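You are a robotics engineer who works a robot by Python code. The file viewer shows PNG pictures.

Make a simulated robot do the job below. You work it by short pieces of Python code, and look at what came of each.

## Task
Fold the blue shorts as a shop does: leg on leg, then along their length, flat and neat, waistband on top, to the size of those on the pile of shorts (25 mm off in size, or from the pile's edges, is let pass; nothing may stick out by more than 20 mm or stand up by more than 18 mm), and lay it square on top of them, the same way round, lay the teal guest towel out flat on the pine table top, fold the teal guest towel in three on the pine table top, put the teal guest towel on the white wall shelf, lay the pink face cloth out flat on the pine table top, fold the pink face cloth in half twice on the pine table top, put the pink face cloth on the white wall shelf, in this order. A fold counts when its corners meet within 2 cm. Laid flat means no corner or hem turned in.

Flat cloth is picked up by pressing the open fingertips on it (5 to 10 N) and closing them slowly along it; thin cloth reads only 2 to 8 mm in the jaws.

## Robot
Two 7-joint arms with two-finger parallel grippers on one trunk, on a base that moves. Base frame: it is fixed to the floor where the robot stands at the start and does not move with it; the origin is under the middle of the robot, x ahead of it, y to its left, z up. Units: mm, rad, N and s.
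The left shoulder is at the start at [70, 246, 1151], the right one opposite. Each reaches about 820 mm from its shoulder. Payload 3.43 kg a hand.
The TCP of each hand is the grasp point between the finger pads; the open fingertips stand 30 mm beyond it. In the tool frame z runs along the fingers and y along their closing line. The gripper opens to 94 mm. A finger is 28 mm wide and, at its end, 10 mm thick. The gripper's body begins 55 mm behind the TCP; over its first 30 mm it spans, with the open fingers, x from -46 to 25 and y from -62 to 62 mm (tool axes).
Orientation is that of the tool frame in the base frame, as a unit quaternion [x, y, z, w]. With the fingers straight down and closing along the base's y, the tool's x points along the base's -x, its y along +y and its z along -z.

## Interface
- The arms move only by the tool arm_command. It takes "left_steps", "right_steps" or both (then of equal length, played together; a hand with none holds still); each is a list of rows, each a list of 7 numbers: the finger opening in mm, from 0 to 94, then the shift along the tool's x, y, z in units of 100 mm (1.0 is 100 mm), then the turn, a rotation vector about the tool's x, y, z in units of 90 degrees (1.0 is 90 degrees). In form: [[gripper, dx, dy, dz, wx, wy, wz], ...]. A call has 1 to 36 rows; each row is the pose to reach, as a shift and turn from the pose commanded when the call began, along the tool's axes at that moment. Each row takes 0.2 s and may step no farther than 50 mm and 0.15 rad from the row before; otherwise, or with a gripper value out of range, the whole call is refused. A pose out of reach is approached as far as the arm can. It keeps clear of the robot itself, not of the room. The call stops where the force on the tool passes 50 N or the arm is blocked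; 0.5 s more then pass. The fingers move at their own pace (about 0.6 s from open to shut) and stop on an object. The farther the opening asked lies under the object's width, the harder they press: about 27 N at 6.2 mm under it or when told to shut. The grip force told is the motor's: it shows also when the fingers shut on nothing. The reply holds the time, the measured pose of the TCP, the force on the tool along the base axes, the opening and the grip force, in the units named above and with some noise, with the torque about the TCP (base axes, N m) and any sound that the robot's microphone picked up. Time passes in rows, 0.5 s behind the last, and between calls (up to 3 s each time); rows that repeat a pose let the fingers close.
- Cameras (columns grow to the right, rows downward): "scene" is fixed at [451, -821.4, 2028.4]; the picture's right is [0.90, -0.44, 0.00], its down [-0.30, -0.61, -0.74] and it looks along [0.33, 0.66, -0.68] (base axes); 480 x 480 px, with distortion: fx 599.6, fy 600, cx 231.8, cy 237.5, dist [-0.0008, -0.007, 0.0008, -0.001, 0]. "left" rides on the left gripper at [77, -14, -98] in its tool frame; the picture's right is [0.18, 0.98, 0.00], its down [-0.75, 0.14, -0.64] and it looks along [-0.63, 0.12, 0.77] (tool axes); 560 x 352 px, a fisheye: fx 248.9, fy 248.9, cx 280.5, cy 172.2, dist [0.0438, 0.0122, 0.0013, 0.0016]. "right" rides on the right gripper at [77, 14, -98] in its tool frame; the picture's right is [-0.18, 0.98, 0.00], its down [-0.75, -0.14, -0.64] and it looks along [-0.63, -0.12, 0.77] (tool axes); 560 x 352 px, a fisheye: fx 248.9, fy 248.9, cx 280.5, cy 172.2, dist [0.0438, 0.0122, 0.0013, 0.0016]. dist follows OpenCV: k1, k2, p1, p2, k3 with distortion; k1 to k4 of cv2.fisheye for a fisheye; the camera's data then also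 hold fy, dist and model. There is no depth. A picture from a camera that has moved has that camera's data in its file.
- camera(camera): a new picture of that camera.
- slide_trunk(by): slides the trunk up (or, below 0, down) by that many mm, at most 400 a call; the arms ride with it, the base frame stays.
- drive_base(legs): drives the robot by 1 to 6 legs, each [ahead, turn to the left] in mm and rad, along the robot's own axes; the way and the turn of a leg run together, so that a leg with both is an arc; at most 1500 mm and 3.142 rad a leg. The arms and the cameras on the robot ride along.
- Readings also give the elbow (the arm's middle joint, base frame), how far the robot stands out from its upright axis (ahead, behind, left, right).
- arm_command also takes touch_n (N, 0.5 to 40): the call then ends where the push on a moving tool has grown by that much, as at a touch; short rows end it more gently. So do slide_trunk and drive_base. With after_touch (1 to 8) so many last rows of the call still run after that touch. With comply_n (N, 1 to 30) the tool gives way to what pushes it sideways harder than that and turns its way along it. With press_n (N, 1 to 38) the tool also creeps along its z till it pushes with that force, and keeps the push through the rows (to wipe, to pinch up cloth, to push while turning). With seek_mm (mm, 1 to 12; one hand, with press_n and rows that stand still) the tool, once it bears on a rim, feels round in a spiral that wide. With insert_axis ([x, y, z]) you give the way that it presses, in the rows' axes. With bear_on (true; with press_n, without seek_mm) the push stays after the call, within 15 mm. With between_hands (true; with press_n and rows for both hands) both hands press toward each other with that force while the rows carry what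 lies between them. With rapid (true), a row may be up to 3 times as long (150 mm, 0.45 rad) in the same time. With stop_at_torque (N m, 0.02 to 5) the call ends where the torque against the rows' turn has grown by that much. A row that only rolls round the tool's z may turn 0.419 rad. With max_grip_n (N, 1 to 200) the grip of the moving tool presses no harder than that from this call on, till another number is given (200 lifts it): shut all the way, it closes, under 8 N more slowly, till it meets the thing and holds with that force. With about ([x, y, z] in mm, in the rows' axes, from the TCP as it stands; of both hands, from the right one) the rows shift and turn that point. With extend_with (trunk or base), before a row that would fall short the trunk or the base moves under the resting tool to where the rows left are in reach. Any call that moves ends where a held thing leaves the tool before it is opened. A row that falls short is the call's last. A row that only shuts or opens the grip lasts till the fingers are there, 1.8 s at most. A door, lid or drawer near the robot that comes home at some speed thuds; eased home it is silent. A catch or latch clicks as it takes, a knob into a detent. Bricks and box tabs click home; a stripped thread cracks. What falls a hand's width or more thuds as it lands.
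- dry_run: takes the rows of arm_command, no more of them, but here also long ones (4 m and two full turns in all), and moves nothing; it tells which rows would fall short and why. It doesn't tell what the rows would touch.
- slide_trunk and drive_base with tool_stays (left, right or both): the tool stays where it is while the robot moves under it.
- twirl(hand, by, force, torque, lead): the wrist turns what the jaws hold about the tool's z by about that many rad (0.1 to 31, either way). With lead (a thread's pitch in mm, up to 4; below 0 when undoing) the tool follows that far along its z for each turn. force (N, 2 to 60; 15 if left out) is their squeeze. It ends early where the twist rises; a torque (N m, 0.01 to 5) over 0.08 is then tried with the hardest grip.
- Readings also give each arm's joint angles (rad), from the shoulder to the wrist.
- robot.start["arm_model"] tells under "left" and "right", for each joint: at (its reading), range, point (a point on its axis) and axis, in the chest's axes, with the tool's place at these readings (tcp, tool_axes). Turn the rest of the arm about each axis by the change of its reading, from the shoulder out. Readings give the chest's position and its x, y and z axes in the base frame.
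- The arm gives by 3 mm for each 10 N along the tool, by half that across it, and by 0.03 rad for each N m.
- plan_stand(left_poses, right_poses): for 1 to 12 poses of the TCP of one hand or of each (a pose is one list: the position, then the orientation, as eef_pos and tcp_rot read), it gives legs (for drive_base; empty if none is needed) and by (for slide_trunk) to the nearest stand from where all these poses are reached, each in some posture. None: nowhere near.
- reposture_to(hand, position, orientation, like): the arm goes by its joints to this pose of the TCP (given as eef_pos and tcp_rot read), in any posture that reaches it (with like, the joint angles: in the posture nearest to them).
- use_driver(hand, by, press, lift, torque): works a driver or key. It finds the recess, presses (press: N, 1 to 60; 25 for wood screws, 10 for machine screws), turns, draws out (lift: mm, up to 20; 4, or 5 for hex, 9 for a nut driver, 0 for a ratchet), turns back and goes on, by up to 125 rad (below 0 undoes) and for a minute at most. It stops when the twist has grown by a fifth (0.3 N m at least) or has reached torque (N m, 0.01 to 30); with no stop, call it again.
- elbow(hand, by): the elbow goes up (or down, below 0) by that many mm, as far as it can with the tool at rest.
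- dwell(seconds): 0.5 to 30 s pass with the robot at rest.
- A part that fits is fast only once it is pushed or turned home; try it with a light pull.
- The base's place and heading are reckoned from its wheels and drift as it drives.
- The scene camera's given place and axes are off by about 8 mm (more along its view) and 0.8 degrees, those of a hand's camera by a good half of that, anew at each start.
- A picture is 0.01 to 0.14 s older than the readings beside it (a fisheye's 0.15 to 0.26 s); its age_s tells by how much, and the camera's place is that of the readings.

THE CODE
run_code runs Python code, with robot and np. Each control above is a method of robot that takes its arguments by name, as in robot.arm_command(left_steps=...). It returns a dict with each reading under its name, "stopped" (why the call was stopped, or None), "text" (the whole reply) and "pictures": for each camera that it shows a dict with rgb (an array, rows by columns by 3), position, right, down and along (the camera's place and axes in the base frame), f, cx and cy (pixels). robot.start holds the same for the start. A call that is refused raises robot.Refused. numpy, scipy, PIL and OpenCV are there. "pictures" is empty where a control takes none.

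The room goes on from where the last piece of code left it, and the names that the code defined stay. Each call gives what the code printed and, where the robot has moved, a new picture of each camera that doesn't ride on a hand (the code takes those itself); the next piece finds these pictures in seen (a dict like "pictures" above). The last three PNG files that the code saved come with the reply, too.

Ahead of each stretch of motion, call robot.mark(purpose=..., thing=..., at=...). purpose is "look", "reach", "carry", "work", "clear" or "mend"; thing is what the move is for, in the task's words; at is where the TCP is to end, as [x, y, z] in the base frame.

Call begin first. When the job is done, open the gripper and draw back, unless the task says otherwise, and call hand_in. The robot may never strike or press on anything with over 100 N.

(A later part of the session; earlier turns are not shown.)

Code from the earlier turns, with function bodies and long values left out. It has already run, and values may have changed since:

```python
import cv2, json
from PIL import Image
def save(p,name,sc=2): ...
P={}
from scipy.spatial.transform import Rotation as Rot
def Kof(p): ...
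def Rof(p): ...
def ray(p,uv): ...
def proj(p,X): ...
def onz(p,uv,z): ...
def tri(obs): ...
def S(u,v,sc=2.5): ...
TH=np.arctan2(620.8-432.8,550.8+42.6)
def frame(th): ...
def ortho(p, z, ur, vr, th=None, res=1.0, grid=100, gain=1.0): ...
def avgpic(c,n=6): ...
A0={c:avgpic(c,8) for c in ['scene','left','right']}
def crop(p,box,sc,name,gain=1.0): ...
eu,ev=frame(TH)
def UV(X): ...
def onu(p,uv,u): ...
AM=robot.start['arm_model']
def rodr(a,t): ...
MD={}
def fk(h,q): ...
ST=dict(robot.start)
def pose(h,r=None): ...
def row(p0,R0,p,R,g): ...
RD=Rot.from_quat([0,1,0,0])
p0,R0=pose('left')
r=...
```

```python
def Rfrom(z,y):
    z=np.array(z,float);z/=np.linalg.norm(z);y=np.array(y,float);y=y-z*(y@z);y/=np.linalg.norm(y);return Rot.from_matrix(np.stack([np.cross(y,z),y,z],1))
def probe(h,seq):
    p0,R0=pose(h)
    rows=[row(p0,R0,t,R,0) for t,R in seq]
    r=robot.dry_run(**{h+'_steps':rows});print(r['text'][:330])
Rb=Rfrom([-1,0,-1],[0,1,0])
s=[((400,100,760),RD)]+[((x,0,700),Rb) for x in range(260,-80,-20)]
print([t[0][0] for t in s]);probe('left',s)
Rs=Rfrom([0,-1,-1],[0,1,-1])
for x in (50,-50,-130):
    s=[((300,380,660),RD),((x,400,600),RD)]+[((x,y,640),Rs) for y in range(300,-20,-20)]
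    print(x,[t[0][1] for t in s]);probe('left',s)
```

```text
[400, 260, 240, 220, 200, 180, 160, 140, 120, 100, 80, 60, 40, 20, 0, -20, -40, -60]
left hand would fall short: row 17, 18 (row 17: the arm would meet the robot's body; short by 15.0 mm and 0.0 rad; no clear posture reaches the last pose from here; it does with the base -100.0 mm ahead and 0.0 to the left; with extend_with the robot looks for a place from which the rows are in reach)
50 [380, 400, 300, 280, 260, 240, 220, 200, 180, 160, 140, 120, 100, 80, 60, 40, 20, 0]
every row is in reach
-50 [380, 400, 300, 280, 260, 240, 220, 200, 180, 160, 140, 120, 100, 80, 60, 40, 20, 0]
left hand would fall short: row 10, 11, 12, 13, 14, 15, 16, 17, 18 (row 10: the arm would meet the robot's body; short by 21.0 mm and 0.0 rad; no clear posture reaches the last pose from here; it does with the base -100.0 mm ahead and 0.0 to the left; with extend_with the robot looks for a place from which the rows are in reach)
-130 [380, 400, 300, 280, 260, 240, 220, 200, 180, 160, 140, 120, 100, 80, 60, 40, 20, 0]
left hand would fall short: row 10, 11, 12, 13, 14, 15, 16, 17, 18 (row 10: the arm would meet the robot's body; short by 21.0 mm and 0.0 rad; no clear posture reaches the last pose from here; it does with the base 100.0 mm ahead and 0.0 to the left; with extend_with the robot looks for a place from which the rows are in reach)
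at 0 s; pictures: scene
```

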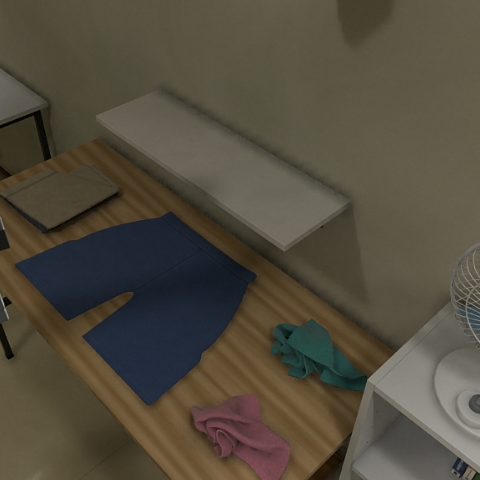

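```python
Z0={h:fk(h,np.zeros(7)) for h in MD}
def brodr(a,t):
    K=np.array([[0,-a[2],a[1]],[a[2],0,-a[0]],[-a[1],a[0],0]]);t=np.asarray(t)[...,None,None];return np.eye(3)+np.sin(t)*K+(1-np.cos(t))*(K@K)
def wrap(a): return (a+np.pi)%(2*np.pi)-np.pi
def sub1(a,p,q):
    pp=p-(p@a)[...,None]*a;qq=q-(q@a)[...,None]*a
    return np.arctan2(np.cross(pp,qq)@a,(pp*qq).sum(-1))
def dec3(a1,a2,a3,R,sg):
    # R=R1 R2 R3
    t=R@a3;c=t@a1
    A=a1@(a3-(a2@a3)*a2);B=a1@np.cross(a2,a3);C=c-(a1@a2)*(a2@a3)
    x=C/np.hypot(A,B);ok=np.abs(x)<=1
    q2=wrap(np.arctan2(B,A)+sg*np.arccos(np.clip(x,-1,1)))
    R2=brodr(a2,q2);q1=sub1(a1,R2@a3,t);R1=brodr(a1,q1)
    R3=np.swapaxes(R1@R2,-1,-2)@R;e=np.cross(a3,a2);e/=np.linalg.norm(e)
    q3=sub1(a3,np.broadcast_to(e,t.shape),R3@e)
    return np.stack([q1,q2,q3],-1),ok
SW=np.linspace(-np.pi,np.pi,72,endpoint=False)
def ik_all(h,p,R,sw=SW):
    # chest frame; returns q (n,7), elbow (n,3), wrist, margin to joint limits
    p0,R0,pts,ax=Z0[h];Sh=pts[1];E0=pts[3];W0=pts[5];rg=MD[h]['rg']
    W=p-190*R[:,2];d=np.linalg.norm(W-Sh)
    qs=np.linspace(0.035,2.513,60);ds=np.linalg.norm(brodr(ax[3],qs)@(W0-E0)+E0-Sh,axis=1)
    i=np.argmax(ds)
    if d>ds[i] or d<ds[-1]: return None
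    q4=np.interp(-d,-ds[i:],qs[i:]);R4=rodr(ax[3],q4);w=R4@(W0-E0)+E0-Sh
    n=(W-Sh)/d;Ra=Rot.align_vectors([n],[w/np.linalg.norm(w)])[0].as_matrix()
    Rs=brodr(n,sw)@Ra;Q=[];E=[]
    for s1 in (1,-1):
        qa,oka=dec3(ax[0],ax[1],ax[2],Rs,s1)
        Rw=np.swapaxes(Rs@R4,-1,-2)@R@R0.T
        for s2 in (1,-1):
            qb,okb=dec3(ax[4],ax[5],ax[6],Rw,s2)
            q=np.c_[qa,np.full(len(sw),q4),qb];ok=oka&okb&(q>=rg[:,0]).all(1)&(q<=rg[:,1]).all(1)
            Q.append(q[ok]);E.append((Rs@(E0-Sh)+Sh)[ok])
    Q=np.concatenate(Q);E=np.concatenate(E)
    if not len(Q): return None
    return Q,E,W,np.minimum(Q-rg[:,0],rg[:,1]-Q).min(1)
s=ik_all('right',np.array([450,-100,-330.]),RD.as_matrix());print(len(s[0]),fk('right',s[0][3])[0],fk('right',s[0][-3])[0],np.round(fk('right',s[0][-3])[1],2))
print(np.round(np.c_[s[0],s[1]/100][::4],1))
Sh=Z0['left'][2][1];qs=np.linspace(0.035,2.513,8);print(np.linalg.norm(brodr(Z0['left'][3][3],qs)@(Z0['left'][2][5]-Z0['left'][2][3])+Z0['left'][2][3]-Sh,axis=1))
```

```text
62 [ 450.2  -99.9 -330. ] [ 450.  -100.  -330.1] [[-1. -0. -0.]
 [ 0.  1. -0.]
 [ 0.  0. -1.]]
[[ 2.2 -0.2  0.3  1.8  2.8  0.5 -2.7  3.1 -1.8  1.5]
 [ 2.1  0.1  0.5  1.8  2.1  0.6 -2.3  3.3 -2.5  1.3]
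 [ 2.   0.3  0.7  1.8  1.6  0.9 -2.2  3.4 -3.2  0.9]
 [ 1.7  0.5  1.   1.8  1.3  1.2 -2.2  3.3 -3.7  0.3]
 [ 1.4  0.6  1.3  1.8  0.9  1.5 -2.4  3.2 -3.9 -0.4]
 [ 1.1  0.6  1.7  1.8  0.6  1.9 -2.6  2.9 -3.9 -1.2]
 [ 0.7  0.5  2.1  1.8  0.1  2.2 -2.9  2.6 -3.7 -1.8]
 [ 0.4  0.2  2.5  1.8 -0.7  2.7  2.7  2.  -3.  -2.5]
 [ 2.2 -0.1  0.3  1.8 -0.3 -0.5  0.8  3.1 -2.   1.5]
 [ 2.1  0.1  0.5  1.8 -0.8 -0.7  1.3  3.3 -2.7  1.3]
 [ 1.9  0.4  0.8  1.8 -1.1 -1.   1.5  3.4 -3.3  0.8]
 [ 1.7  0.5  1.1  1.8 -1.2 -1.3  1.6  3.3 -3.7  0.1]
 [ 1.3  0.6  1.4  1.8 -1.3 -1.6  1.7  3.1 -4.  -0.6]
 [ 1.   0.6  1.8  1.8 -1.4 -1.9  1.8  2.8 -3.9 -1.3]
 [ 0.7  0.5  2.2  1.8 -1.5 -2.3  1.8  2.5 -3.6 -2. ]
 [ 0.4  0.3  2.5  1.8 -1.6 -2.6  1.8  2.1 -3.1 -2.5]]
[625.  623.8 603.2 563.9 507.1 434.6 348.9 252.9]
at 0 s; pictures: none, as the robot has not moved
```

```python
ZT=775.
def toolR(tilt=0,roll=0,yaw=0,flip=False):
    # table frame. yaw about z, then pitch (fingers toward +u'), then roll (fingers toward +v')
    R=Rot.from_euler('z',yaw,degrees=True)*Rot.from_euler('x',roll,degrees=True)*Rot.from_euler('y',-tilt,degrees=True)*RD
    return R*Rot.from_euler('z',180,degrees=True) if flip else R
def boxd(X,lo,hi):
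    d=np.maximum(np.maximum(lo-X,X-hi),0);return np.linalg.norm(d,axis=-1)
BOX=[(np.array([915,-320,1110]),np.array([1200,420,1142])),(np.array([1148,-2000,0]),np.array([1300,2000,3000])),(np.array([500,-605,0]),np.array([1150,815,ZT])),(np.array([840,-1400,0]),np.array([1200,-625,1160]))]
TS=np.linspace(0,1,7)[None,:,None]
def armsol(h,stand,p,R,sw=SW[::2]):
    u0,v0,ps,zc=stand;Rz=Rot.from_euler('z',ps,degrees=True).as_matrix();o=np.array([u0,v0,zc]);Rm=R.as_matrix();p=np.array(p,float)
    s=ik_all(h,Rz.T@(p-o),Rz.T@Rm,sw)
    if s is None: return None
    Q,E,W,mg=s;Sh=Z0[h][2][1];pc=Rz.T@(p-o);zc_=Rz.T@Rm[:,2]
    up=Sh+(E[:,None]-Sh)*TS;fo=E[:,None]+(W-E[:,None])*TS;ha=np.broadcast_to(W+(zc_*120)*TS[:,::2],(len(E),4,3))
    X=np.concatenate([up,fo,ha],1)
    body=boxd(X[:,3:],np.array([-200,-150,-200]),np.array([95,150,300])).min(1)-48
    Xw=X@Rz.T+o
    env=np.min([boxd(Xw[:,:(-2 if i==2 else None)],*b).min(1) for i,b in enumerate(BOX)],0)-48
    reach=625-np.linalg.norm(W-Sh)
    return dict(Q=Q,X=Xw,env=env,body=body,mg=mg,reach=reach,E=Xw[:,6])
def pairscore(stand,L,Rr,ret=False):
    a=armsol('left',stand,*L);b=armsol('right',stand,*Rr)
    if a is None or b is None: return -999
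    sa=np.minimum.reduce([a['env'],a['body']+20,a['mg']*300,np.full(len(a['mg']),a['reach']*2)])
    sb=np.minimum.reduce([b['env'],b['body']+20,b['mg']*300,np.full(len(b['mg']),b['reach']*2)])
    D=np.linalg.norm(a['X'][:,None,:,None]-b['X'][None,:,None,:],axis=-1).min((2,3))-96
    Sx=np.minimum(np.minimum(sa[:,None],sb[None]),D)
    if ret:
        i,j=np.unravel_index(Sx.argmax(),Sx.shape);return Sx.max(),a['Q'][i],b['Q'][j],a['E'][i],b['E'][j],(Sx>10).mean()
    return Sx.max()
def umax(ps):
    c,s=np.cos(np.radians(ps)),abs(np.sin(np.radians(ps)));return 505-45-(-60*c+140*s)
import time,itertools
t=time.time()
for ps in (0,25,45,60,75,90):
  for zc in (1080,1160):
    u0=min(umax(ps),430);out=[]
    for nm,(vn,vf,zn,zf) in dict(start=(385,262,805,805),mid=(85,85,960,890),end=(-215,-92,815,815)).items():
        good=[]
        for v0 in range(-700,500,50):
            sc=pairscore((u0,v0,ps,zc),((605,vn,zn),toolR(0)),((1045,vf,zf),toolR(40)))
            if sc>10: good.append((v0,int(sc)))
        out.append((nm,good))
    print(ps,zc,int(u0),out)
print(time.time()-t)
```

```text
0 1080 430 [('start', [(400, 44), (450, 52)]), ('mid', [(100, 26), (150, 26), (200, 26), (250, 26)]), ('end', [(-200, 41), (-150, 52), (-100, 52), (-50, 37)])]
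0 1160 430 [('start', [(350, 37), (400, 52), (450, 52)]), ('mid', [(100, 26), (150, 26), (200, 26), (250, 26)]), ('end', [(-200, 52), (-150, 52), (-100, 52), (-50, 53)])]
25 1080 430 [('start', [(-50, 19), (0, 15), (300, 35), (350, 50), (400, 29)]), ('mid', [(0, 26), (50, 26), (100, 26)]), ('end', [(-300, 32), (-250, 50), (-200, 29)])]
25 1160 430 [('start', [(0, 53), (50, 33), (100, 22), (150, 20), (200, 29), (250, 46), (300, 71), (350, 50), (400, 29)]), ('mid', [(0, 22), (50, 26), (100, 26)]), ('end', [(-350, 40), (-300, 66), (-250, 50), (-200, 29)])]
45 1080 403 [('start', [(-100, 81), (-50, 96), (0, 96), (50, 96), (100, 96), (150, 93), (200, 69), (250, 28), (300, 79), (350, 44)]), ('mid', [(-300, 26), (-250, 26), (-200, 26), (-150, 26), (-100, 26), (-50, 26), (0, 26), (50, 10)]), ('end', [(-450, 90), (-400, 92), (-350, 99), (-300, 79), (-250, 44)])]
45 1160 403 [('start', [(-100, 36), (-50, 93), (0, 92), (50, 81), (100, 76), (150, 65), (200, 28), (250, 28), (300, 79), (350, 44)]), ('mid', [(-300, 26), (-250, 26), (-200, 26), (-150, 26), (-100, 26), (-50, 26), (0, 22)]), ('end', [(-450, 49), (-400, 89), (-350, 90), (-300, 79), (-250, 44)])]
60 1080 368 [('start', [(-150, 91), (-100, 96), (-50, 96), (0, 81), (50, 66), (100, 46), (150, 89), (200, 96), (250, 85), (300, 49), (350, 11)]), ('mid', [(-350, 26), (-300, 26), (-250, 26), (-200, 26), (-150, 26), (-100, 25), (-50, 26), (0, 26)]), ('end', [(-550, 18), (-500, 98), (-450, 94), (-400, 99), (-350, 80), (-300, 46)])]
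60 1160 368 [('start', [(-150, 45), (-100, 85), (-50, 76), (0, 54), (50, 40), (100, 46), (150, 43), (200, 96), (250, 81), (300, 61), (350, 32)]), ('mid', [(-350, 26), (-300, 26), (-250, 26), (-200, 26), (-150, 17), (-100, 21), (-50, 22), (0, 26)]), ('end', [(-500, 58), (-450, 83), (-400, 76), (-350, 61), (-300, 35), (-250, 31)])]
75 1080 340 [('start', [(-100, 33), (-50, 57), (0, 64), (50, 62), (100, 53), (150, 38), (200, 17)]), ('mid', [(-400, 26), (-350, 26), (-300, 26), (-250, 26), (-200, 26), (-150, 26), (-100, 16)]), ('end', [(-600, 24), (-550, 63), (-500, 53), (-450, 38), (-400, 17)])]
75 1160 340 [('start', [(-50, 39), (0, 53), (50, 55), (100, 50), (150, 39), (200, 24)]), ('mid', [(-400, 26), (-350, 26), (-300, 26), (-250, 26), (-200, 16), (-150, 26), (-100, 13)]), ('end', [(-550, 57), (-500, 51), (-450, 39), (-400, 23)])]
90 1080 320 [('start', []), ('mid', []), ('end', [])]
90 1160 320 [('start', []), ('mid', []), ('end', [])]
3.1716744899749756
at 0 s; pictures: none, as the robot has not moved
```

```python
def foldpose(s):
    c,sn=np.cos(np.pi*s),np.sin(np.pi*s)
    L=((608,85+272*c,805+225*sn),toolR(0))
    Rr=((1040-15*sn,85+152*c,807+100*sn),toolR(40+5*sn,roll=25*sn))
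    return L,Rr
ss=np.linspace(0,1,9)
for st in [(400,-100,45),(400,-150,45),(420,-150,35),(430,-150,25),(430,-120,25),(450,-120,20),(450,-150,15),(450,-100,10),(400,-150,10),(400,-100,0),(400,-150,0),(260,-240,45),(300,-250,45)]:
    for zc in (1080,1150):
        print(st,zc,[int(pairscore(st+(zc,),*foldpose(s))) for s in ss])
```

```text
(400, -100, 45) 1080 [98, 77, 54, 41, 36, 41, 18, -999, -999]
(400, -100, 45) 1150 [85, 77, 54, 41, 36, 14, 18, -999, -21]
(400, -150, 45) 1080 [41, 77, 54, 41, 36, 41, 44, 10, 6]
(400, -150, 45) 1150 [4, 76, 54, 41, 36, 41, 34, 13, 6]
(420, -150, 35) 1080 [-999, 56, 54, 41, 36, 41, 54, 21, 9]
(420, -150, 35) 1150 [-999, 25, 54, 41, 30, 41, 54, 21, 9]
(430, -150, 25) 1080 [-999, -999, -999, 13, 8, 27, 54, 31, 22]
(430, -150, 25) 1150 [-999, -999, 29, -999, -999, 3, 54, 31, 22]
(430, -120, 25) 1080 [-999, 31, 21, 4, 12, 41, 43, 18, 10]
(430, -120, 25) 1150 [-999, 2, 9, -999, -999, 19, 43, 18, 10]
(450, -120, 20) 1080 [-999, -999, -999, -999, -999, 12, 29, 9, 2]
(450, -120, 20) 1150 [-999, -999, -999, -999, -999, -999, 29, 9, 2]
(450, -150, 15) 1080 [-999, -999, -999, -999, -999, -999, 22, 25, 20]
(450, -150, 15) 1150 [-999, -999, -999, -999, -999, -999, 11, 25, 20]
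(450, -100, 10) 1080 [-999, -999, -999, -999, -999, -999, 31, 21, 17]
(450, -100, 10) 1150 [-999, -999, -999, -999, -999, -999, 31, 21, 17]
(400, -150, 10) 1080 [-999, -999, -999, -999, -999, -999, 39, 77, 75]
(400, -150, 10) 1150 [-999, -999, -999, -999, -999, -999, 28, 77, 75]
(400, -100, 0) 1080 [-999, -999, -999, -999, -999, -999, 48, 77, 78]
(400, -100, 0) 1150 [-999, -999, -999, -999, -999, -999, 38, 77, 83]
(400, -150, 0) 1080 [-999, -999, -999, -999, -999, -999, 4, 47, 80]
(400, -150, 0) 1150 [-999, -999, -999, -999, -999, -999, -999, 56, 69]
(260, -240, 45) 1080 [-999, -999, -999, 21, 36, 41, 54, 37, 22]
(260, -240, 45) 1150 [-999, -999, -999, 0, 36, 41, 54, 39, 24]
(300, -250, 45) 1080 [-999, -999, -999, 41, 36, 41, 54, 70, 56]
(300, -250, 45) 1150 [-999, -999, -999, 36, 36, 41, 54, 72, 61]
at 0 s; pictures: none, as the robot has not moved
```

```python
def foldpose(s):
    c,sn=np.cos(np.pi*s),np.sin(np.pi*s)
    L=((608,85+272*c,805+225*sn),toolR(0))
    Rr=((1040-15*sn,85+152*c,807+100*sn),toolR(42+3*sn,roll=25*sn))
    return L,Rr
res=[]
for ps in (35,40,45,50,55):
  for du in (0,-20):
    u0=umax(ps)+du
    for v0 in (-130,-150,-170,-190,-210):
        for zc in (1000,1040,1080):
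            sc=[int(pairscore((u0,v0,ps,zc),*foldpose(s))) for s in (0,.875,1)]
            res.append((min(sc),ps,int(u0),v0,zc,sc))
for r in sorted(res,reverse=True)[:12]: print(r)
st=sorted(res,reverse=True)[0];st=(st[2],st[3],st[1],st[4])
for s in ss:
    r=pairscore(st,*foldpose(s),ret=True);print(s,int(r[0]),r[1],r[2],r[3],r[4],round(r[5],2))
```

```text
(17, 50, 391, -190, 1040, [26, 33, 17])
(12, 55, 379, -210, 1040, [24, 29, 12])
(11, 50, 391, -190, 1080, [11, 30, 20])
(11, 40, 395, -150, 1040, [11, 28, 15])
(10, 55, 379, -210, 1080, [10, 25, 24])
(10, 50, 391, -170, 1080, [46, 10, 13])
(10, 50, 391, -190, 1000, [35, 33, 10])
(10, 45, 403, -170, 1080, [13, 24, 10])
(10, 45, 403, -170, 1040, [28, 24, 10])
(10, 45, 403, -170, 1000, [38, 24, 10])
(9, 45, 383, -170, 1040, [9, 32, 13])
(9, 35, 408, -130, 1040, [14, 19, 9])
0.0 26 [ 0.9  0.4  2.5  1.5 -0.2  2.6  1.8] [ 1.8 -0.3 -0.2  0.6  2.3  1.  -2. ] [307.6 258.5 881.9] [ 747.6  -32.  1062.5] 0.89
0.125 80 [1.2 0.6 2.1 1.6 0.3 2.5 2.1] [ 1.3  0.3  1.9  1.  -0.   1.7 -2.1] [293.4 300.3 969.4] [ 855.2 -129.7  975.1] 0.94
0.25 55 [1.6 0.6 1.9 1.7 0.7 2.4 2.4] [ 1.4  0.6  1.7  1.4  0.1  1.7 -1.8] [ 291.1  309.4 1047.8] [ 891.  -184.7 1001.4] 0.6
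0.375 41 [1.7 0.5 1.9 1.8 0.7 2.5 2.6] [ 1.5  0.8  1.7  1.6  0.1  1.7 -1.7] [ 319.   301.8 1074.2] [ 910.4 -245.1 1018.4] 0.42
0.5 36 [1.7 0.3 2.  1.9 0.8 2.6 2.9] [ 1.2  1.   1.9  1.9  0.   1.8 -1.8] [ 372.3  281.  1083. ] [ 910.6 -304.6  988.1] 0.4
0.625 41 [ 2.1  0.2  1.7  2.   1.5  2.  -2.8] [ 1.1  1.2  2.1  2.   0.1  1.8 -1.8] [ 389.8  234.9 1177.8] [ 903.3 -359.9  988. ] 0.4
0.75 55 [ 1.5 -0.2  1.9  2.   0.7  2.4 -2.8] [ 0.8  1.3  2.3  2.1  0.   1.8 -1.9] [ 487.9  185.4 1041.7] [ 888.7 -398.1  975.3] 0.39
0.875 33 [ 1.8 -0.3  1.6  1.9  1.2  1.8 -2.4] [ 1.4  1.4  1.6  2.1  0.2  1.7 -1.8] [ 500.7  151.3 1100.6] [ 890.9 -411.1 1026.6] 0.35
1.0 16 [ 1.1 -0.3  1.6  1.9  0.3  2.3 -2.7] [ 2.4 -0.1 -0.3  2.   1.   0.4 -0.4] [492.3 118.3 916.3] [ 750.9 -122.  1237.2] 0.26
at 0 s; pictures: none, as the robot has not moved
```

```python
def track(h,seq,branch=-1,verbose=True,step=0.6):
    # seq: list of (stand,p,R). DP: maximise the least margin over a continuous joint path
    sols=[]
    for st,p,R in seq:
        a=armsol(h,st,p,R,SW)
        if a is None: print('  unreachable',st,p);return None
        sc=np.minimum.reduce([a['env'],a['body']+20,a['mg']*300]);k=a['Q'][:,5]*branch>0
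        if not k.any(): print('  no branch',st,p);return None
        sols.append((a['Q'][k],sc[k],a['E'][k],a['reach']))
    V=np.minimum(sols[0][1],60);C=np.zeros(len(V));B=[]
    cost=lambda sc:np.maximum(0,70-sc)**2/500
    C=cost(sols[0][1])
    for i in range(1,len(sols)):
        D=((sols[i][0][:,None]-sols[i-1][0][None])**2).sum(-1)*10+C[None];B.append(D.argmin(1));C=D.min(1)+cost(sols[i][1])
    j=C.argmin();path=[j]
    for b in B[::-1]: j=b[j];path.append(j)
    path=path[::-1]
    if verbose:
        for s,j in zip(sols,path): print('  ',s[0][j],int(s[1][j]),s[2][j],int(s[3]))
    print('  cost',round(C.min(),1));return [s[0][j] for s,j in zip(sols,path)]
Fl=Rot.from_euler('z',180,degrees=True)
S1=(390,-150,50,1080);S2=(390,-150,22,1080)
for h,i in (('left',0),('right',1)):
  for fl in (0,1):
    for br in (-1,1):
        print(h,'flip',fl,'branch',br)
        seq=[(S1 if k<6 else S2,foldpose(s)[i][0],foldpose(s)[i][1]*(Fl if fl else Rot.identity())) for k,s in enumerate([0,.125,.25,.375,.5,.625,.625,.75,.875,1])]
        track(h,seq,br,verbose=(br==-1))
print([int(pairscore(S2,*foldpose(s))) for s in ss])
```

```text
left flip 0 branch -1
   [ 1.5  0.7  1.4  1.6 -1.1 -1.6  0.6] 132 [ 279.2  350.4 1062.6] 150
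   [ 1.7  0.7  1.4  1.7 -0.9 -1.8  0.7] 173 [ 273.6  350.2 1108.1] 170
   [ 1.8  0.7  1.5  1.8 -0.7 -1.9  0.9] 170 [ 279.3  344.5 1140.6] 197
   [ 2.   0.6  1.5  1.9 -0.6 -2.   1.1] 158 [ 303.3  328.6 1181.5] 222
   [ 2.1  0.4  1.6  2.  -0.5 -1.9  1.4] 137 [ 348.5  298.  1215.9] 236
   [ 2.1  0.1  1.6  2.  -0.5 -1.7  1.5] 108 [ 408.8  249.7 1231.6] 234
   [ 2.2  0.6  1.6  2.3 -0.5 -1.8  1.9] 52 [ 518.1  303.8 1224.2] 323
   [ 2.   0.2  1.6  2.2 -0.7 -1.7  2.1] 87 [ 598.5  225.1 1200.3] 292
   [ 1.9 -0.1  1.5  2.1 -0.9 -1.6  2.2] 73 [ 636.8  158.6 1161. ] 259
   [ 1.6 -0.2  1.3  2.  -1.2 -1.5  2.2] 63 [ 652.  132. 1090.] 234
  cost 18.5
left flip 0 branch 1
  cost 352.0
left flip 1 branch -1
   [ 1.5  0.7  1.4  1.6 -1.1 -1.6 -2.6] 126 [ 279.2  350.4 1062.6] 150
   [ 1.7  0.7  1.4  1.7 -0.9 -1.8 -2.5] 164 [ 273.6  350.2 1108.1] 170
   [ 1.8  0.7  1.5  1.8 -0.7 -1.9 -2.2] 170 [ 279.3  344.5 1140.6] 197
   [ 2.   0.6  1.5  1.9 -0.6 -2.  -2. ] 158 [ 303.3  328.6 1181.5] 222
   [ 2.1  0.4  1.6  2.  -0.5 -1.9 -1.8] 137 [ 348.5  298.  1215.9] 236
   [ 2.1  0.1  1.6  2.  -0.5 -1.7 -1.6] 108 [ 408.8  249.7 1231.6] 234
   [ 2.2  0.6  1.6  2.3 -0.5 -1.8 -1.2] 52 [ 518.1  303.8 1224.2] 323
   [ 2.   0.2  1.6  2.2 -0.7 -1.7 -1. ] 87 [ 598.5  225.1 1200.3] 292
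   [ 1.9 -0.1  1.5  2.1 -0.9 -1.6 -0.9] 73 [ 636.8  158.6 1161. ] 259
   [ 1.6 -0.2  1.3  2.  -1.2 -1.5 -0.9] 63 [ 652.  132. 1090.] 234
  cost 18.5
left flip 1 branch 1
  cost 15.9
right flip 0 branch -1
   [ 1.2  0.3  2.   0.9 -2.2 -1.7  2. ] 95 [838.6 -89.4 974.9] 39
   [ 1.1  0.5  2.   1.2 -2.2 -1.8  2.2] 80 [ 863.2 -130.7  971.4] 79
   [ 1.1  0.6  2.1  1.5 -2.2 -1.8  2.3] 55 [ 884.5 -182.8  973.4] 130
   [ 1.   0.8  2.1  1.8 -2.2 -1.8  2.4] 41 [ 895.9 -242.5  978.4] 183
   [ 0.9  1.1  2.1  2.  -2.1 -1.7  2.4] 36 [ 898.6 -306.3 1000.4] 232
   [ 0.9  1.3  2.1  2.1 -2.1 -1.6  2.4] 36 [ 889.5 -361.8 1030.6] 267
   [ 1.1  0.4  1.9  1.6 -2.2 -1.6  2.1] 41 [ 818.3 -350.   975. ] 146
   [ 1.1  0.6  1.9  1.7 -2.2 -1.6  2. ] 55 [ 814.9 -387.6  972.2] 165
   [ 1.1  0.6  1.9  1.7 -2.2 -1.6  2. ] 80 [ 810.8 -400.7  967.3] 164
   [ 1.1  0.6  1.8  1.6 -2.2 -1.7  1.9] 95 [ 812.3 -386.9  965.9] 142
  cost 27.1
right flip 0 branch 1
  cost 27.3
right flip 1 branch -1
   [ 1.2  0.3  2.   0.9 -2.2 -1.7 -1.1] 95 [838.6 -89.4 974.9] 39
   [ 1.1  0.5  2.   1.2 -2.2 -1.8 -1. ] 80 [ 863.2 -130.7  971.4] 79
   [ 1.1  0.6  2.1  1.5 -2.2 -1.8 -0.9] 55 [ 884.5 -182.8  973.4] 130
   [ 1.   0.8  2.1  1.8 -2.2 -1.8 -0.8] 41 [ 895.9 -242.5  978.4] 183
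   [ 0.9  1.1  2.1  2.  -2.1 -1.7 -0.7] 36 [ 898.6 -306.3 1000.4] 232
   [ 0.9  1.3  2.1  2.1 -2.1 -1.6 -0.7] 36 [ 889.5 -361.8 1030.6] 267
   [ 1.1  0.4  1.9  1.6 -2.2 -1.6 -1.1] 41 [ 818.3 -350.   975. ] 146
   [ 1.1  0.6  1.9  1.7 -2.2 -1.6 -1.1] 55 [ 814.9 -387.6  972.2] 165
   [ 1.1  0.6  1.9  1.7 -2.2 -1.6 -1.2] 80 [ 810.8 -400.7  967.3] 164
   [ 1.1  0.6  1.8  1.6 -2.2 -1.7 -1.2] 95 [ 812.3 -386.9  965.9] 142
  cost 27.1
right flip 1 branch 1
  cost 27.3
[-999, -999, 15, 37, 32, 41, 55, 73, 65]
at 0 s; pictures: none, as the robot has not moved
```

```python
from scipy.optimize import least_squares
from scipy.spatial.transform import Slerp
# table frame in the (drifting) base frame: base = TO + Rz(TA) * table
TF=dict(a=TH,o=np.zeros(3))
def RT(): return Rot.from_euler('z',TF['a'])
def t2b(p): return RT().apply(np.array(p,float))+TF['o']
def b2t(p): return RT().inv().apply(np.array(p,float)-TF['o'])
def tpose(h):
    p,R=pose(h);return b2t(p),RT().inv()*R
def stand():
    x,y,a=ST['robot x, y, heading'];p=b2t([x,y,0]);return (p[0],p[1],np.degrees(a-TF['a']),ST['chest position'][2])
LOG=[]
def upd(r,show=True):
    ST.update({k:v for k,v in r.items() if k!='pictures'});LOG.append(r['text'])
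    if show: status(r)
    return r
def status(r=None):
    if r is not None and r.get('stopped'): print('STOPPED:',r['stopped'])
    if r is not None:
        known=set(robot.start.keys())
        ex={k:v for k,v in r.items() if k not in known}
        if ex: print('extra',ex)
    for h in('left','right'):
        p,R=tpose(h);m=R.as_matrix()
        print(h[0].upper(),p,'z',np.round(m[:,2],2).tolist(),'y',np.round(m[:,1],2).tolist(),'F',RT().inv().apply(ST[h+'_force']),'w',ST[h+'_width'],'g',ST[h+'_gripper_force'],'elb',b2t(ST[h+'_elbow']).round(),'q',np.array(ST[h+'_joint angles']))
    print('stand',np.array(stand()),'t',ST['time_s'])
def simlegs(st,legs):
    x,y,a=st[0],st[1],np.radians(st[2])
    for L,t in legs:
        if abs(t)<1e-6: x+=L*np.cos(a);y+=L*np.sin(a)
        else: x+=L/t*(np.sin(a+t)-np.sin(a));y-=L/t*(np.cos(a+t)-np.cos(a))
        a+=t
    return x,y,np.degrees(a)
def two_arcs(goal,L2):
    s=stand();tot=np.radians(goal[2]-s[2])
    f=lambda x:[[x[0],x[1]],[L2,tot-x[1]]]
    r=least_squares(lambda x:np.array(simlegs(s,f(x))[:2])-goal[:2],[300,0]);return [[float(a),float(b)] for a,b in f(r.x)]
def mark(purpose,thing,at): robot.mark(purpose=purpose,thing=thing,at=[float(x) for x in t2b(at)])
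legs=two_arcs((385,-140,50),110);print(legs,simlegs(stand(),legs))
mark('reach','blue shorts',(608,375,805))
upd(robot.drive_base(legs=legs))
upd(robot.slide_trunk(by=-70))
A1={c:avgpic(c,4) for c in ['left','right']}
save(A1['left'],'l.png');save(A1['right'],'r.png')
```

```text
[[321.78107464447464, -0.34954239529283215], [110.0, 1.527021180184374]] (np.float64(384.99999999975216), np.float64(-139.99999999983356), np.float64(49.99999999999999))
L [ 502.3  338.3 1417.5] z [-0.0, 0.0, -1.0] y [-0.78, 0.63, 0.0] F [ 0.1  0.1 -0.1] w 93.9 g 0.0 elb [ 290.  153. 1424.] q [ 2.9  0.   0.3  0.8  1.2 -2.9  1.5]
R [ 737.9   88.6 1394.4] z [0.0, 0.0, -1.0] y [-0.78, 0.63, 0.0] F [ 0.6 -0.4  0.1] w 93.9 g 0.1 elb [ 724. -203. 1418.] q [ 2.9  0.3  0.9  1.2  0.7 -2.7  1.8]
stand [ 374.1 -135.9   50.9 1150.6] t 6.3
L [ 502.1  337.4 1347.8] z [-0.0, 0.0, -1.0] y [-0.78, 0.63, 0.0] F [ 0.1 -0.1  0. ] w 93.9 g 0.0 elb [ 290.  154. 1354.] q [ 2.9  0.   0.3  0.8  1.2 -2.9  1.5]
R [ 737.1   87.7 1325.4] z [0.0, 0.0, -1.0] y [-0.78, 0.63, 0.0] F [ 0.3 -0.4  0. ] w 93.9 g 0.0 elb [ 723. -203. 1348.] q [ 2.9  0.3  0.9  1.1  0.7 -2.7  1.8]
stand [ 374.1 -135.9   50.9 1080.6] t 7.9
at 8 s; pictures: scene, l.png, r.png
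```

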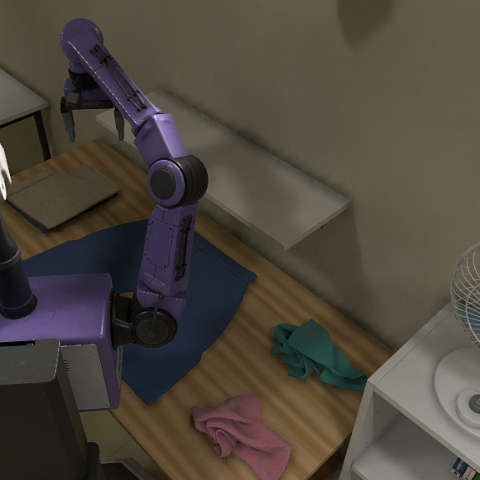

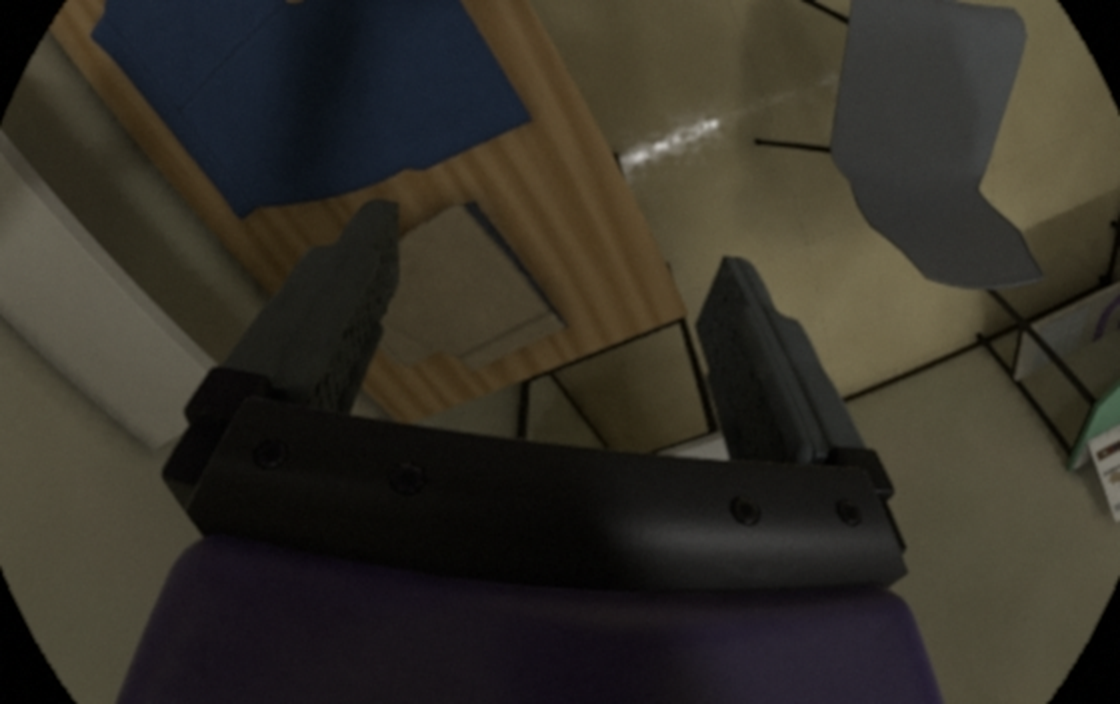

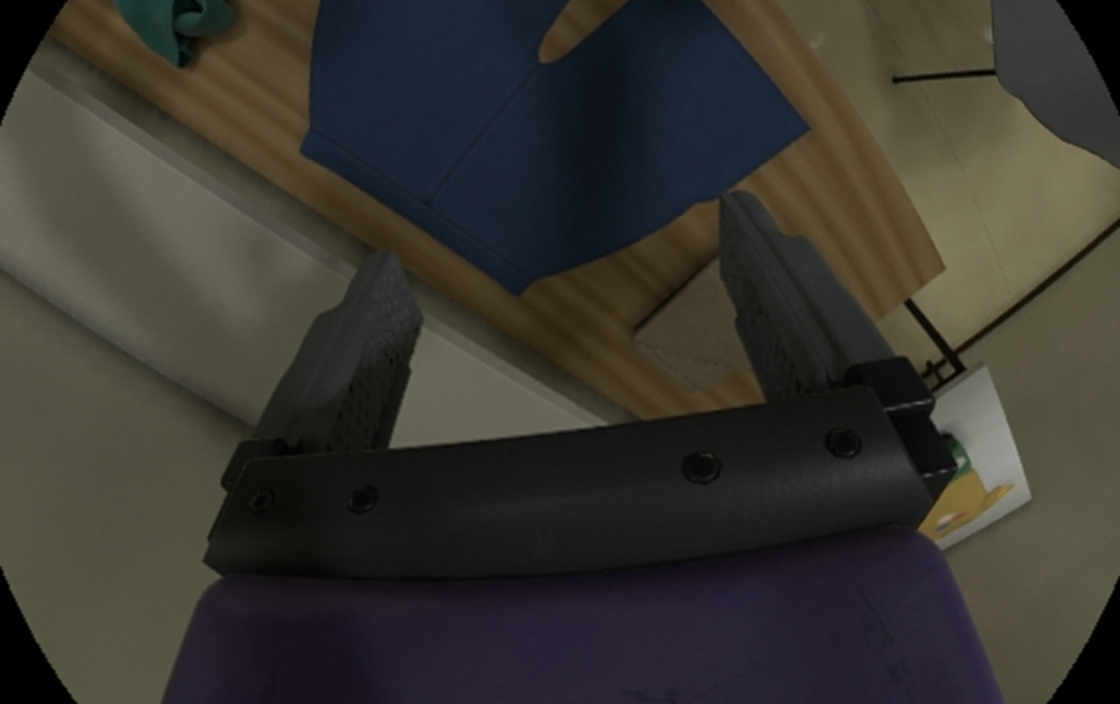

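```python
def bluemask(im):
    f=im.astype(float)+1;return np.clip(((f[...,2]-f[...,0])/(f.sum(-1)))*4+0.55,0,1).astype(np.float32)
UR=(450,1200);VR=(-350,900)
pics={'S':A0['scene'],'L0':A0['left'],'R0':A0['right'],'L1':A1['left'],'R1':A1['right']}
O={k:ortho(p,785 if k=='S' else 775,UR,VR,grid=0) for k,p in pics.items()}
Image.fromarray(np.vstack([ortho(pics[k],775,UR,VR,gain=1.6) for k in('L1','R1')])).save('a.png')
LM={'hLo':(580,415),'hLi':(578,126),'hRi':(576,57),'hRo':(574,-227),'cr':(765,89),'wL':(1063,287),'wR':(1061,-109),'nL':(757,392),'nR':(757,-208)}
vis={'L0':['hLo','hLi','hRi','hRo','cr','wR','nL','nR'],'R0':['hLo','hLi','hRi','hRo','cr','wL','nL','nR'],'L1':['hLo','wL','wR','nL'],'R1':['hLo','cr','wL','wR']}
def px(u,v): return int(round(UR[1]-u)),int(round(VR[1]-v))
OBS=[]
for n,(u,v) in LM.items():
    OBS.append(('S',n,proj(pics['S'],t2b([u,v,785]))[0]))
    y,x=px(u,v);T=cv2.GaussianBlur(bluemask(O['S']),(0,0),2)[y-22:y+23,x-22:x+23]
    for k in vis:
        if n not in vis[k]: continue
        I=cv2.GaussianBlur(bluemask(O[k]),(0,0),1.5)[y-50:y+51,x-50:x+51]
        m=cv2.matchTemplate(I,T,cv2.TM_CCOEFF_NORMED);_,mx,_,loc=cv2.minMaxLoc(m)
        uu,vv=u-(loc[1]-28),v-(loc[0]-28);print(n,k,uu,vv,round(mx,2))
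        if mx>.9: OBS.append((k,n,proj(pics[k],t2b([uu,vv,775]))[0]))
```

```text
hLo L0 554 408 1.0
hLo R0 584 404 1.0
hLo L1 565 430 1.0
hLo R1 577 397 1.0
hLi L0 554 106 1.0
hLi R0 583 118 1.0
hRi L0 585 50 1.0
hRi R0 581 49 1.0
hRo L0 553 -251 1.0
hRo R0 547 -240 1.0
cr L0 775 85 1.0
cr R0 770 83 1.0
cr R1 764 75 1.0
wL R0 1065 315 1.0
wL L1 1090 303 1.0
wL R1 1076 302 1.0
wR L0 1073 -113 0.99
wR L1 1067 -120 0.99
wR R1 1063 -128 0.99
nL L0 761 387 1.0
nL R0 779 416 1.0
nL L1 756 381 1.0
nR L0 767 -211 1.0
nR R0 763 -213 1.0
at 8 s; pictures: a.png
```

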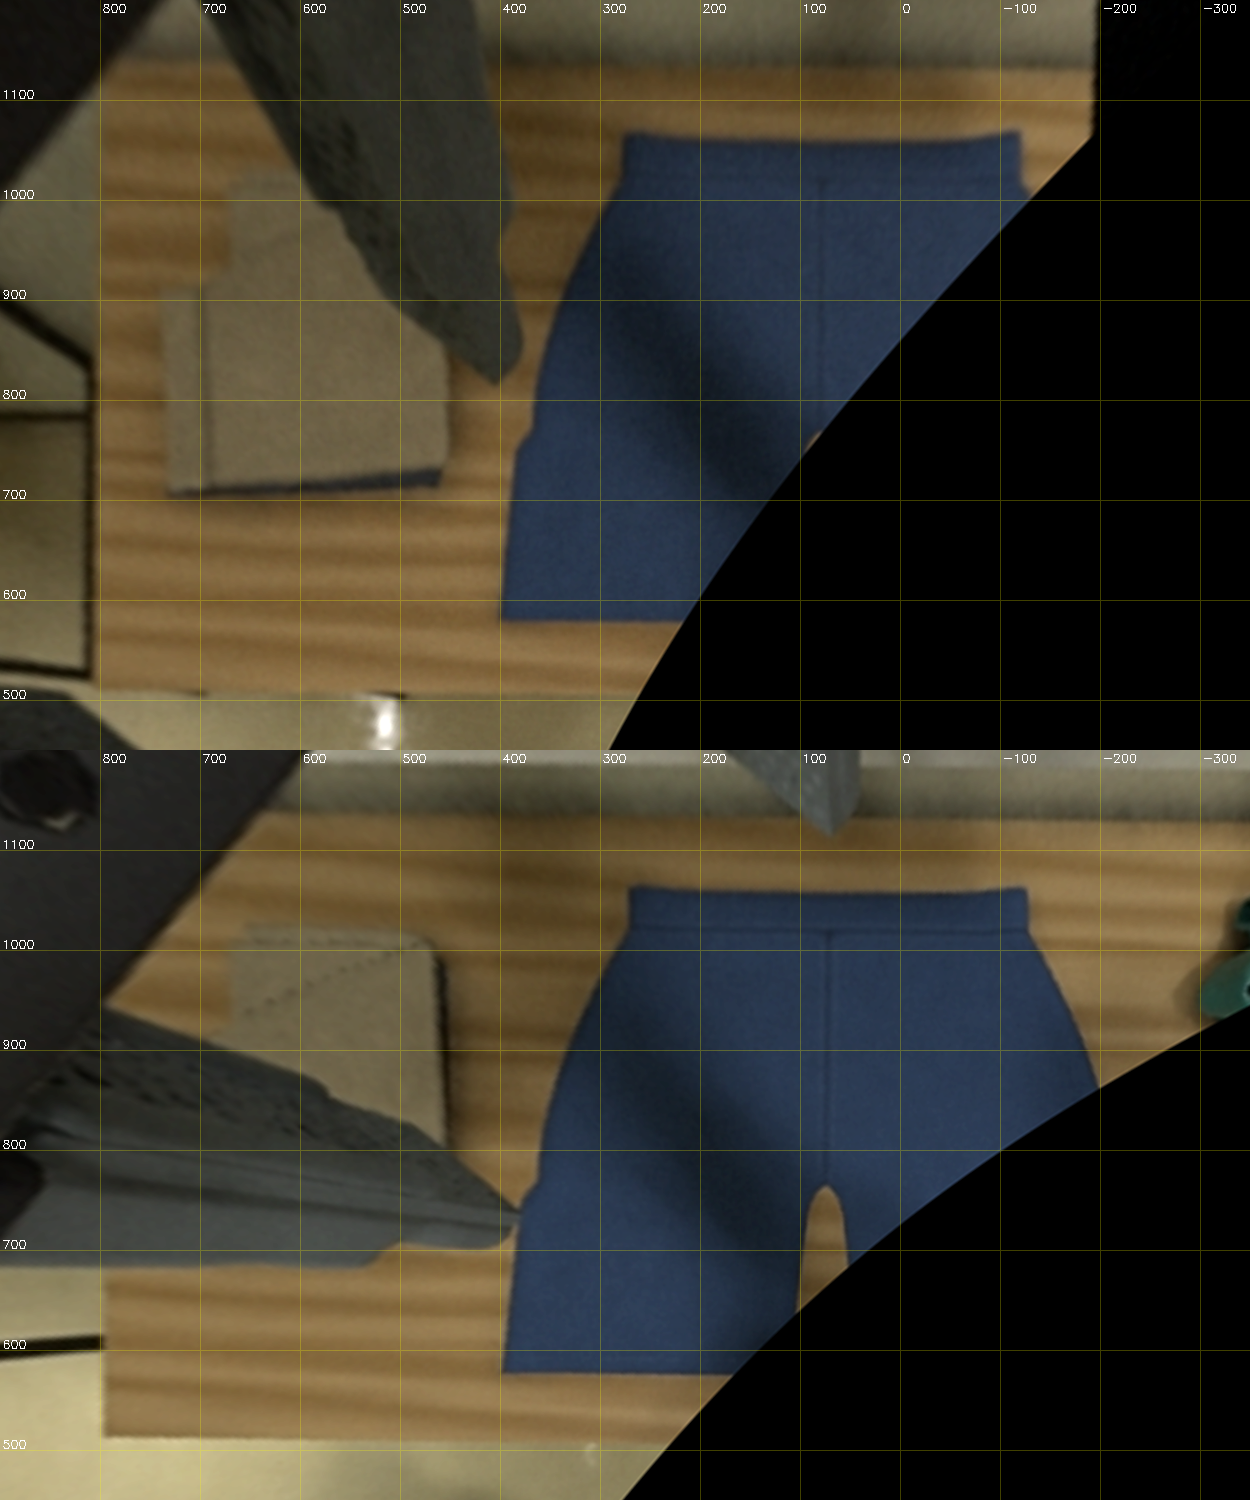

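```python
OBS=[]
for n,(u,v) in LM.items():
    OBS.append(('S',n,proj(pics['S'],t2b([u,v,785]))[0]))
    y,x=px(u,v);T=cv2.GaussianBlur(bluemask(O['S']),(0,0),2)[y-22:y+23,x-22:x+23]
    for k in vis:
        if n not in vis[k]: continue
        I=cv2.GaussianBlur(bluemask(O[k]),(0,0),1.5)[y-50:y+51,x-50:x+51]
        m=cv2.matchTemplate(I,T,cv2.TM_SQDIFF);mn,_,loc,_=cv2.minMaxLoc(m)
        uu,vv=u-(loc[1]-28),v-(loc[0]-28);print(n,k,uu,vv,round(mn,1),end=' | ')
        OBS.append((k,n,proj(pics[k],t2b([uu,vv,775]))[0]))
CAL={c:np.zeros(6) for c in('scene','left','right')}
def corr(p,c,x=None,od=None):
    x=CAL[c] if x is None else x
    q=dict(p);R=Rof(p);pos=p['position']+R@x[:3];R=R@Rot.from_rotvec(x[3:]).as_matrix()
    if od is not None:
        Rz=Rot.from_euler('z',od[2]).as_matrix();c0=t2b([374,-136,0]);pos=Rz@(pos-c0)+c0+np.r_[od[:2],0];R=Rz@R
    q.update(position=pos,right=R[:,0],down=R[:,1],along=R[:,2]);return q
names=list(LM);camof={'S':'scene','L':'left','R':'right'}
def unpack(x): return {'scene':x[:6],'left':x[6:12],'right':x[12:18]},x[18:21],x[21],x[22:].reshape(-1,2)
def resid(x):
    C,od,z,L=unpack(x);r=[]
    pp={k:corr(pics[k],camof[k[0]],C[camof[k[0]]],od if k[-1]=='1' else None) for k in pics}
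    for k,n,uv in OBS: r+=list((proj(pp[k],t2b(np.r_[L[names.index(n)],z]))[0]-uv)/0.4)
    for c,(a,b) in {'scene':(6,.009),'left':(2.6,.005),'right':(2.6,.005)}.items(): r+=list(C[c][:3]/a)+list(C[c][3:]/b)
    r+=list(od/np.array([8,8,.012]));return np.array(r)
x0=np.r_[np.zeros(21),775,np.array(list(LM.values())).ravel()]
sol=least_squares(resid,x0,x_scale='jac');C,od,z,L=unpack(sol.x)
print();print('rms',np.sqrt((sol.fun**2).mean()),'z',z,'od',od[:2],np.degrees(od[2]));print({c:(C[c][:3],np.degrees(C[c][3:])) for c in C});print(dict(zip(names,L)))
cov=np.linalg.inv(sol.jac.T@sol.jac);print(np.sqrt(np.diag(cov))[18:26])
crop(A1['right'],(0,20,320,230),4,'a.png',1.8);crop(A1['left'],(0,30,140,250),5,'b.png',1.8)
```

```text
hLo L0 586 405 0.7 | hLo R0 584 404 0.5 | hLo L1 580 400 1.9 | hLo R1 577 397 1.8 | hLi L0 586 120 0.5 | hLi R0 583 118 0.6 | hRi L0 585 50 0.3 | hRi R0 581 49 0.4 | hRo L0 585 -234 0.7 | hRo R0 579 -234 0.7 | cr L0 775 85 0.6 | cr R0 770 83 1.4 | cr R1 764 75 3.2 | wL R0 1069 279 2.2 | wL L1 1066 276 1.8 | wL R1 1064 271 1.7 | wR L0 1073 -113 4.1 | wR L1 1067 -120 5.7 | wR R1 1063 -128 3.4 | nL L0 761 387 0.9 | nL R0 760 383 0.6 | nL L1 756 381 2.5 | nR L0 767 -211 1.5 | nR R0 763 -213 0.9 | 
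rms 0.44581298005642905 z 779.0726569829508 od [5.8 7.1] 0.16933169291645472
{'scene': (array([-0.1, -0.9,  3.7]), array([-0.1,  0.3, -0.3])), 'left': (array([-0.3, -0.8, -1.5]), array([-0. , -0.2,  0.2])), 'right': (array([-0.7,  1.1,  1.3]), array([-0.1,  0.2,  0. ]))}
{'hLo': array([584.9, 403.3]), 'hLi': array([584. , 118.4]), 'hRi': array([582.2,  49.3]), 'hRo': array([ 580.8, -233. ]), 'cr': array([771.3,  83.3]), 'wL': array([1068.6,  279.6]), 'wR': array([1068.5, -115.1]), 'nL': array([760.8, 383.5]), 'nR': array([ 763.8, -212.5])}
[3.4 3.9 0.  4.9 3.3 4.5 3.  3.1]
at 8 s; pictures: a.png, b.png
```

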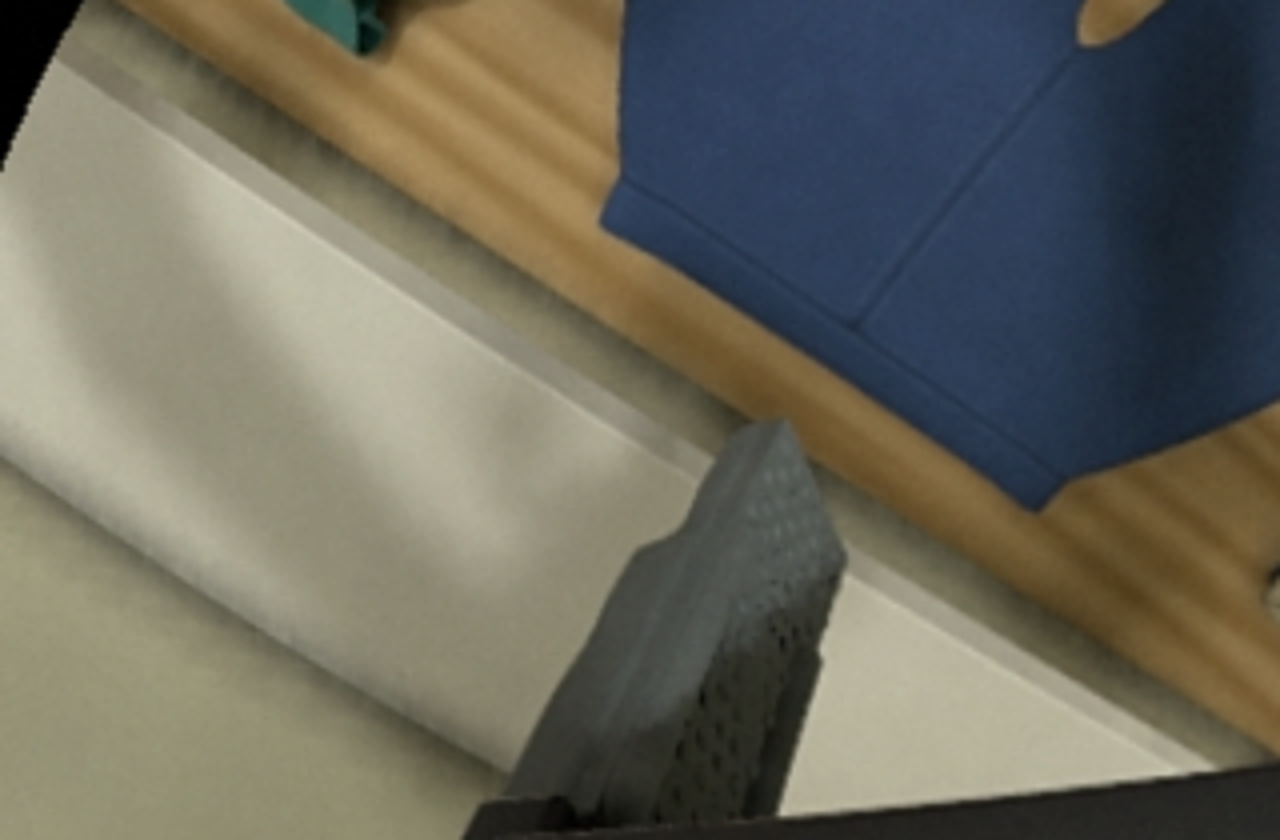

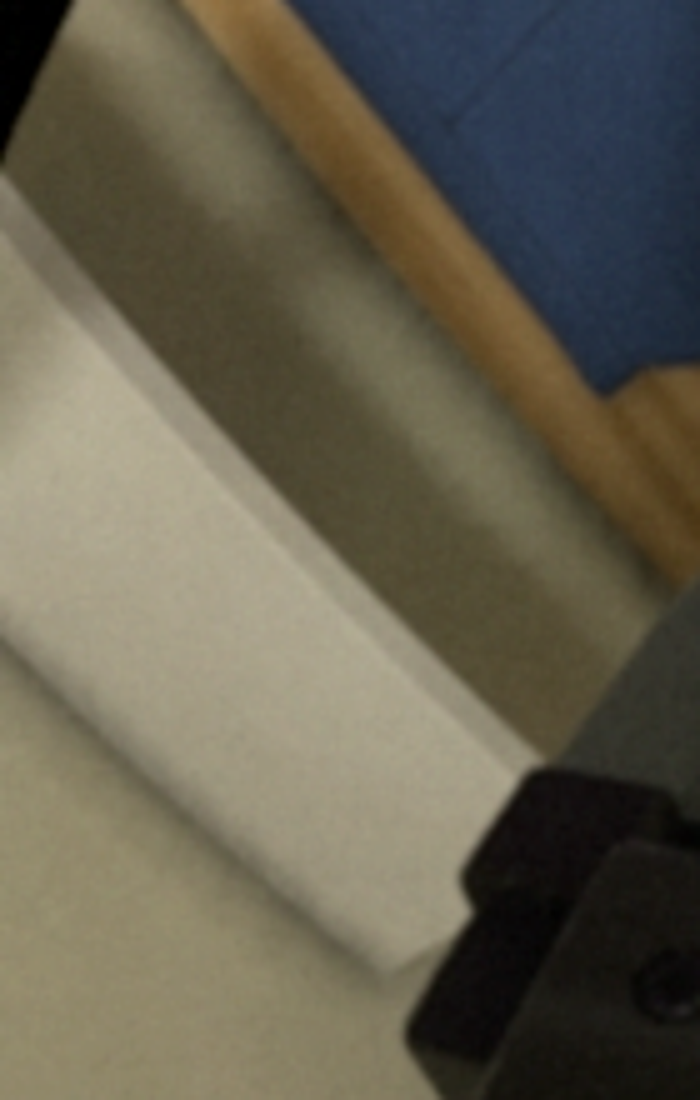

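```python
CAL.update({c:C[c].copy() for c in C});ZT=778.
TF0=dict(a=TH,o=np.zeros(3))
def tt(p,c,tf=None):
    tf=(TF0 if c=='scene' else TF) if tf is None else tf
    q=corr(p,c);Ri=Rot.from_euler('z',-tf['a'])
    q['position']=Ri.apply(q['position']-tf['o'])
    for k in('right','down','along'): q[k]=Ri.apply(q[k])
    q['raw']=p;q['cam']=c;q['tf']=dict(tf);return q
c0=t2b([374,-136,0]);Rz=Rot.from_euler('z',-od[2])
TF=dict(a=TH-od[2],o=Rz.apply(-c0-np.r_[od[:2],0])+c0);print(TF)
TP={'S':tt(A0['scene'],'scene'),'L0':tt(A0['left'],'left',TF0),'R0':tt(A0['right'],'right',TF0),'L1':tt(A1['left'],'left'),'R1':tt(A1['right'],'right')}
def pic(c,n=3): return tt(avgpic(c,n),c)
def top(p,ur,vr,z=None,res=1.,grid=50,gain=1.6): return ortho(p,ZT if z is None else z,ur,vr,th=0,res=res,grid=grid,gain=gain)
def show(ims,name='a.png'):
    ims=ims if isinstance(ims,list) else [ims];H=max(i.shape[0] for i in ims)
    Image.fromarray(np.hstack([np.pad(i,((0,H-i.shape[0]),(0,4),(0,0))) for i in ims])).save(name)
def C_(x,y,box,sc): return (box[0]+(x+.5)/sc-.5,box[1]+(y+.5)/sc-.5)
def line_v(obs):
    A=[];b=[]
    for p,uv in obs:
        d=ray(p,uv)[0];n=np.array([d[2],-d[0]]);n/=np.linalg.norm(n);A.append(n);b.append(n@p['position'][[0,2]])
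    x=np.linalg.lstsq(np.array(A),np.array(b),rcond=None)[0];return x,np.array(A)@x-b
r1=lambda x,y:(TP['R1'],C_(x,y,(0,20),4));l1=lambda x,y:(TP['L1'],C_(x,y,(0,30),5))
print('front top',line_v([r1(200,160),r1(560,400),r1(1000,672),l1(100,345),l1(400,665),(TP['S'],S(712,615)),(TP['S'],S(240,290))]))
print('front bottom',line_v([r1(200,127),r1(560,367),r1(1000,643),l1(100,290),l1(400,620),(TP['S'],S(712,629)),(TP['S'],S(241,302))]))
print('back top',line_v([r1(100,517),r1(400,715),l1(100,735),l1(300,905),(TP['S'],S(877,502)),(TP['S'],S(397,224))]))
print('back-left corner',tri([l1(388,974),(TP['S'],S(397,224))]))
print('chair leg',onz(TP['L1'],[S(757,141,2)],0),onz(TP['R1'],[S(895,80,2)],0),'seat',onz(TP['L1'],[S(850,5,2),S(1022,15,2),S(835,160,2),S(980,185,2)],450),'back',onz(TP['L1'],[S(925,280,2),S(1040,275,2)],820))
print('table leg',onz(TP['L0'],[S(805,35,2),S(362,80,2),S(925,45,2)],0))
```

```text
{'a': np.float64(0.3038587633250091), 'o': array([-5.8, -5.9,  0. ])}
front top (array([ 926.4, 1133.4]), array([-1.9, -0.1,  1.5, -0.5,  0.4, -2. ,  2.5]))
front bottom (array([ 926.1, 1117.8]), array([-1.7,  0. ,  1.5, -0.8,  0.7, -1.9,  2.1]))
back top (array([1144.4, 1139.9]), array([-3.1,  1.5,  1.5, -0.5,  0.4,  0.3]))
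back-left corner (array([1152.8,  402.1, 1133.8]), [np.float64(0.9997810161211641), np.float64(0.9997810161213398)])
chair leg [[143.9 916.    0. ]] [[146.4 914.1   0. ]] seat [[ -36.8  519.1  450. ]
 [-473.4  662.7  450. ]
 [  85.6  830.3  450. ]
 [-308.3 1053.2  450. ]] back [[  99.9  908.6  820. ]
 [-178.5 1026.2  820. ]]
table leg [[ 570.9  777.4    0. ]
 [ 558.4 -555.7    0. ]
 [ 578.4 1217.3    0. ]]
at 8 s; pictures: none, as the robot has not moved
```

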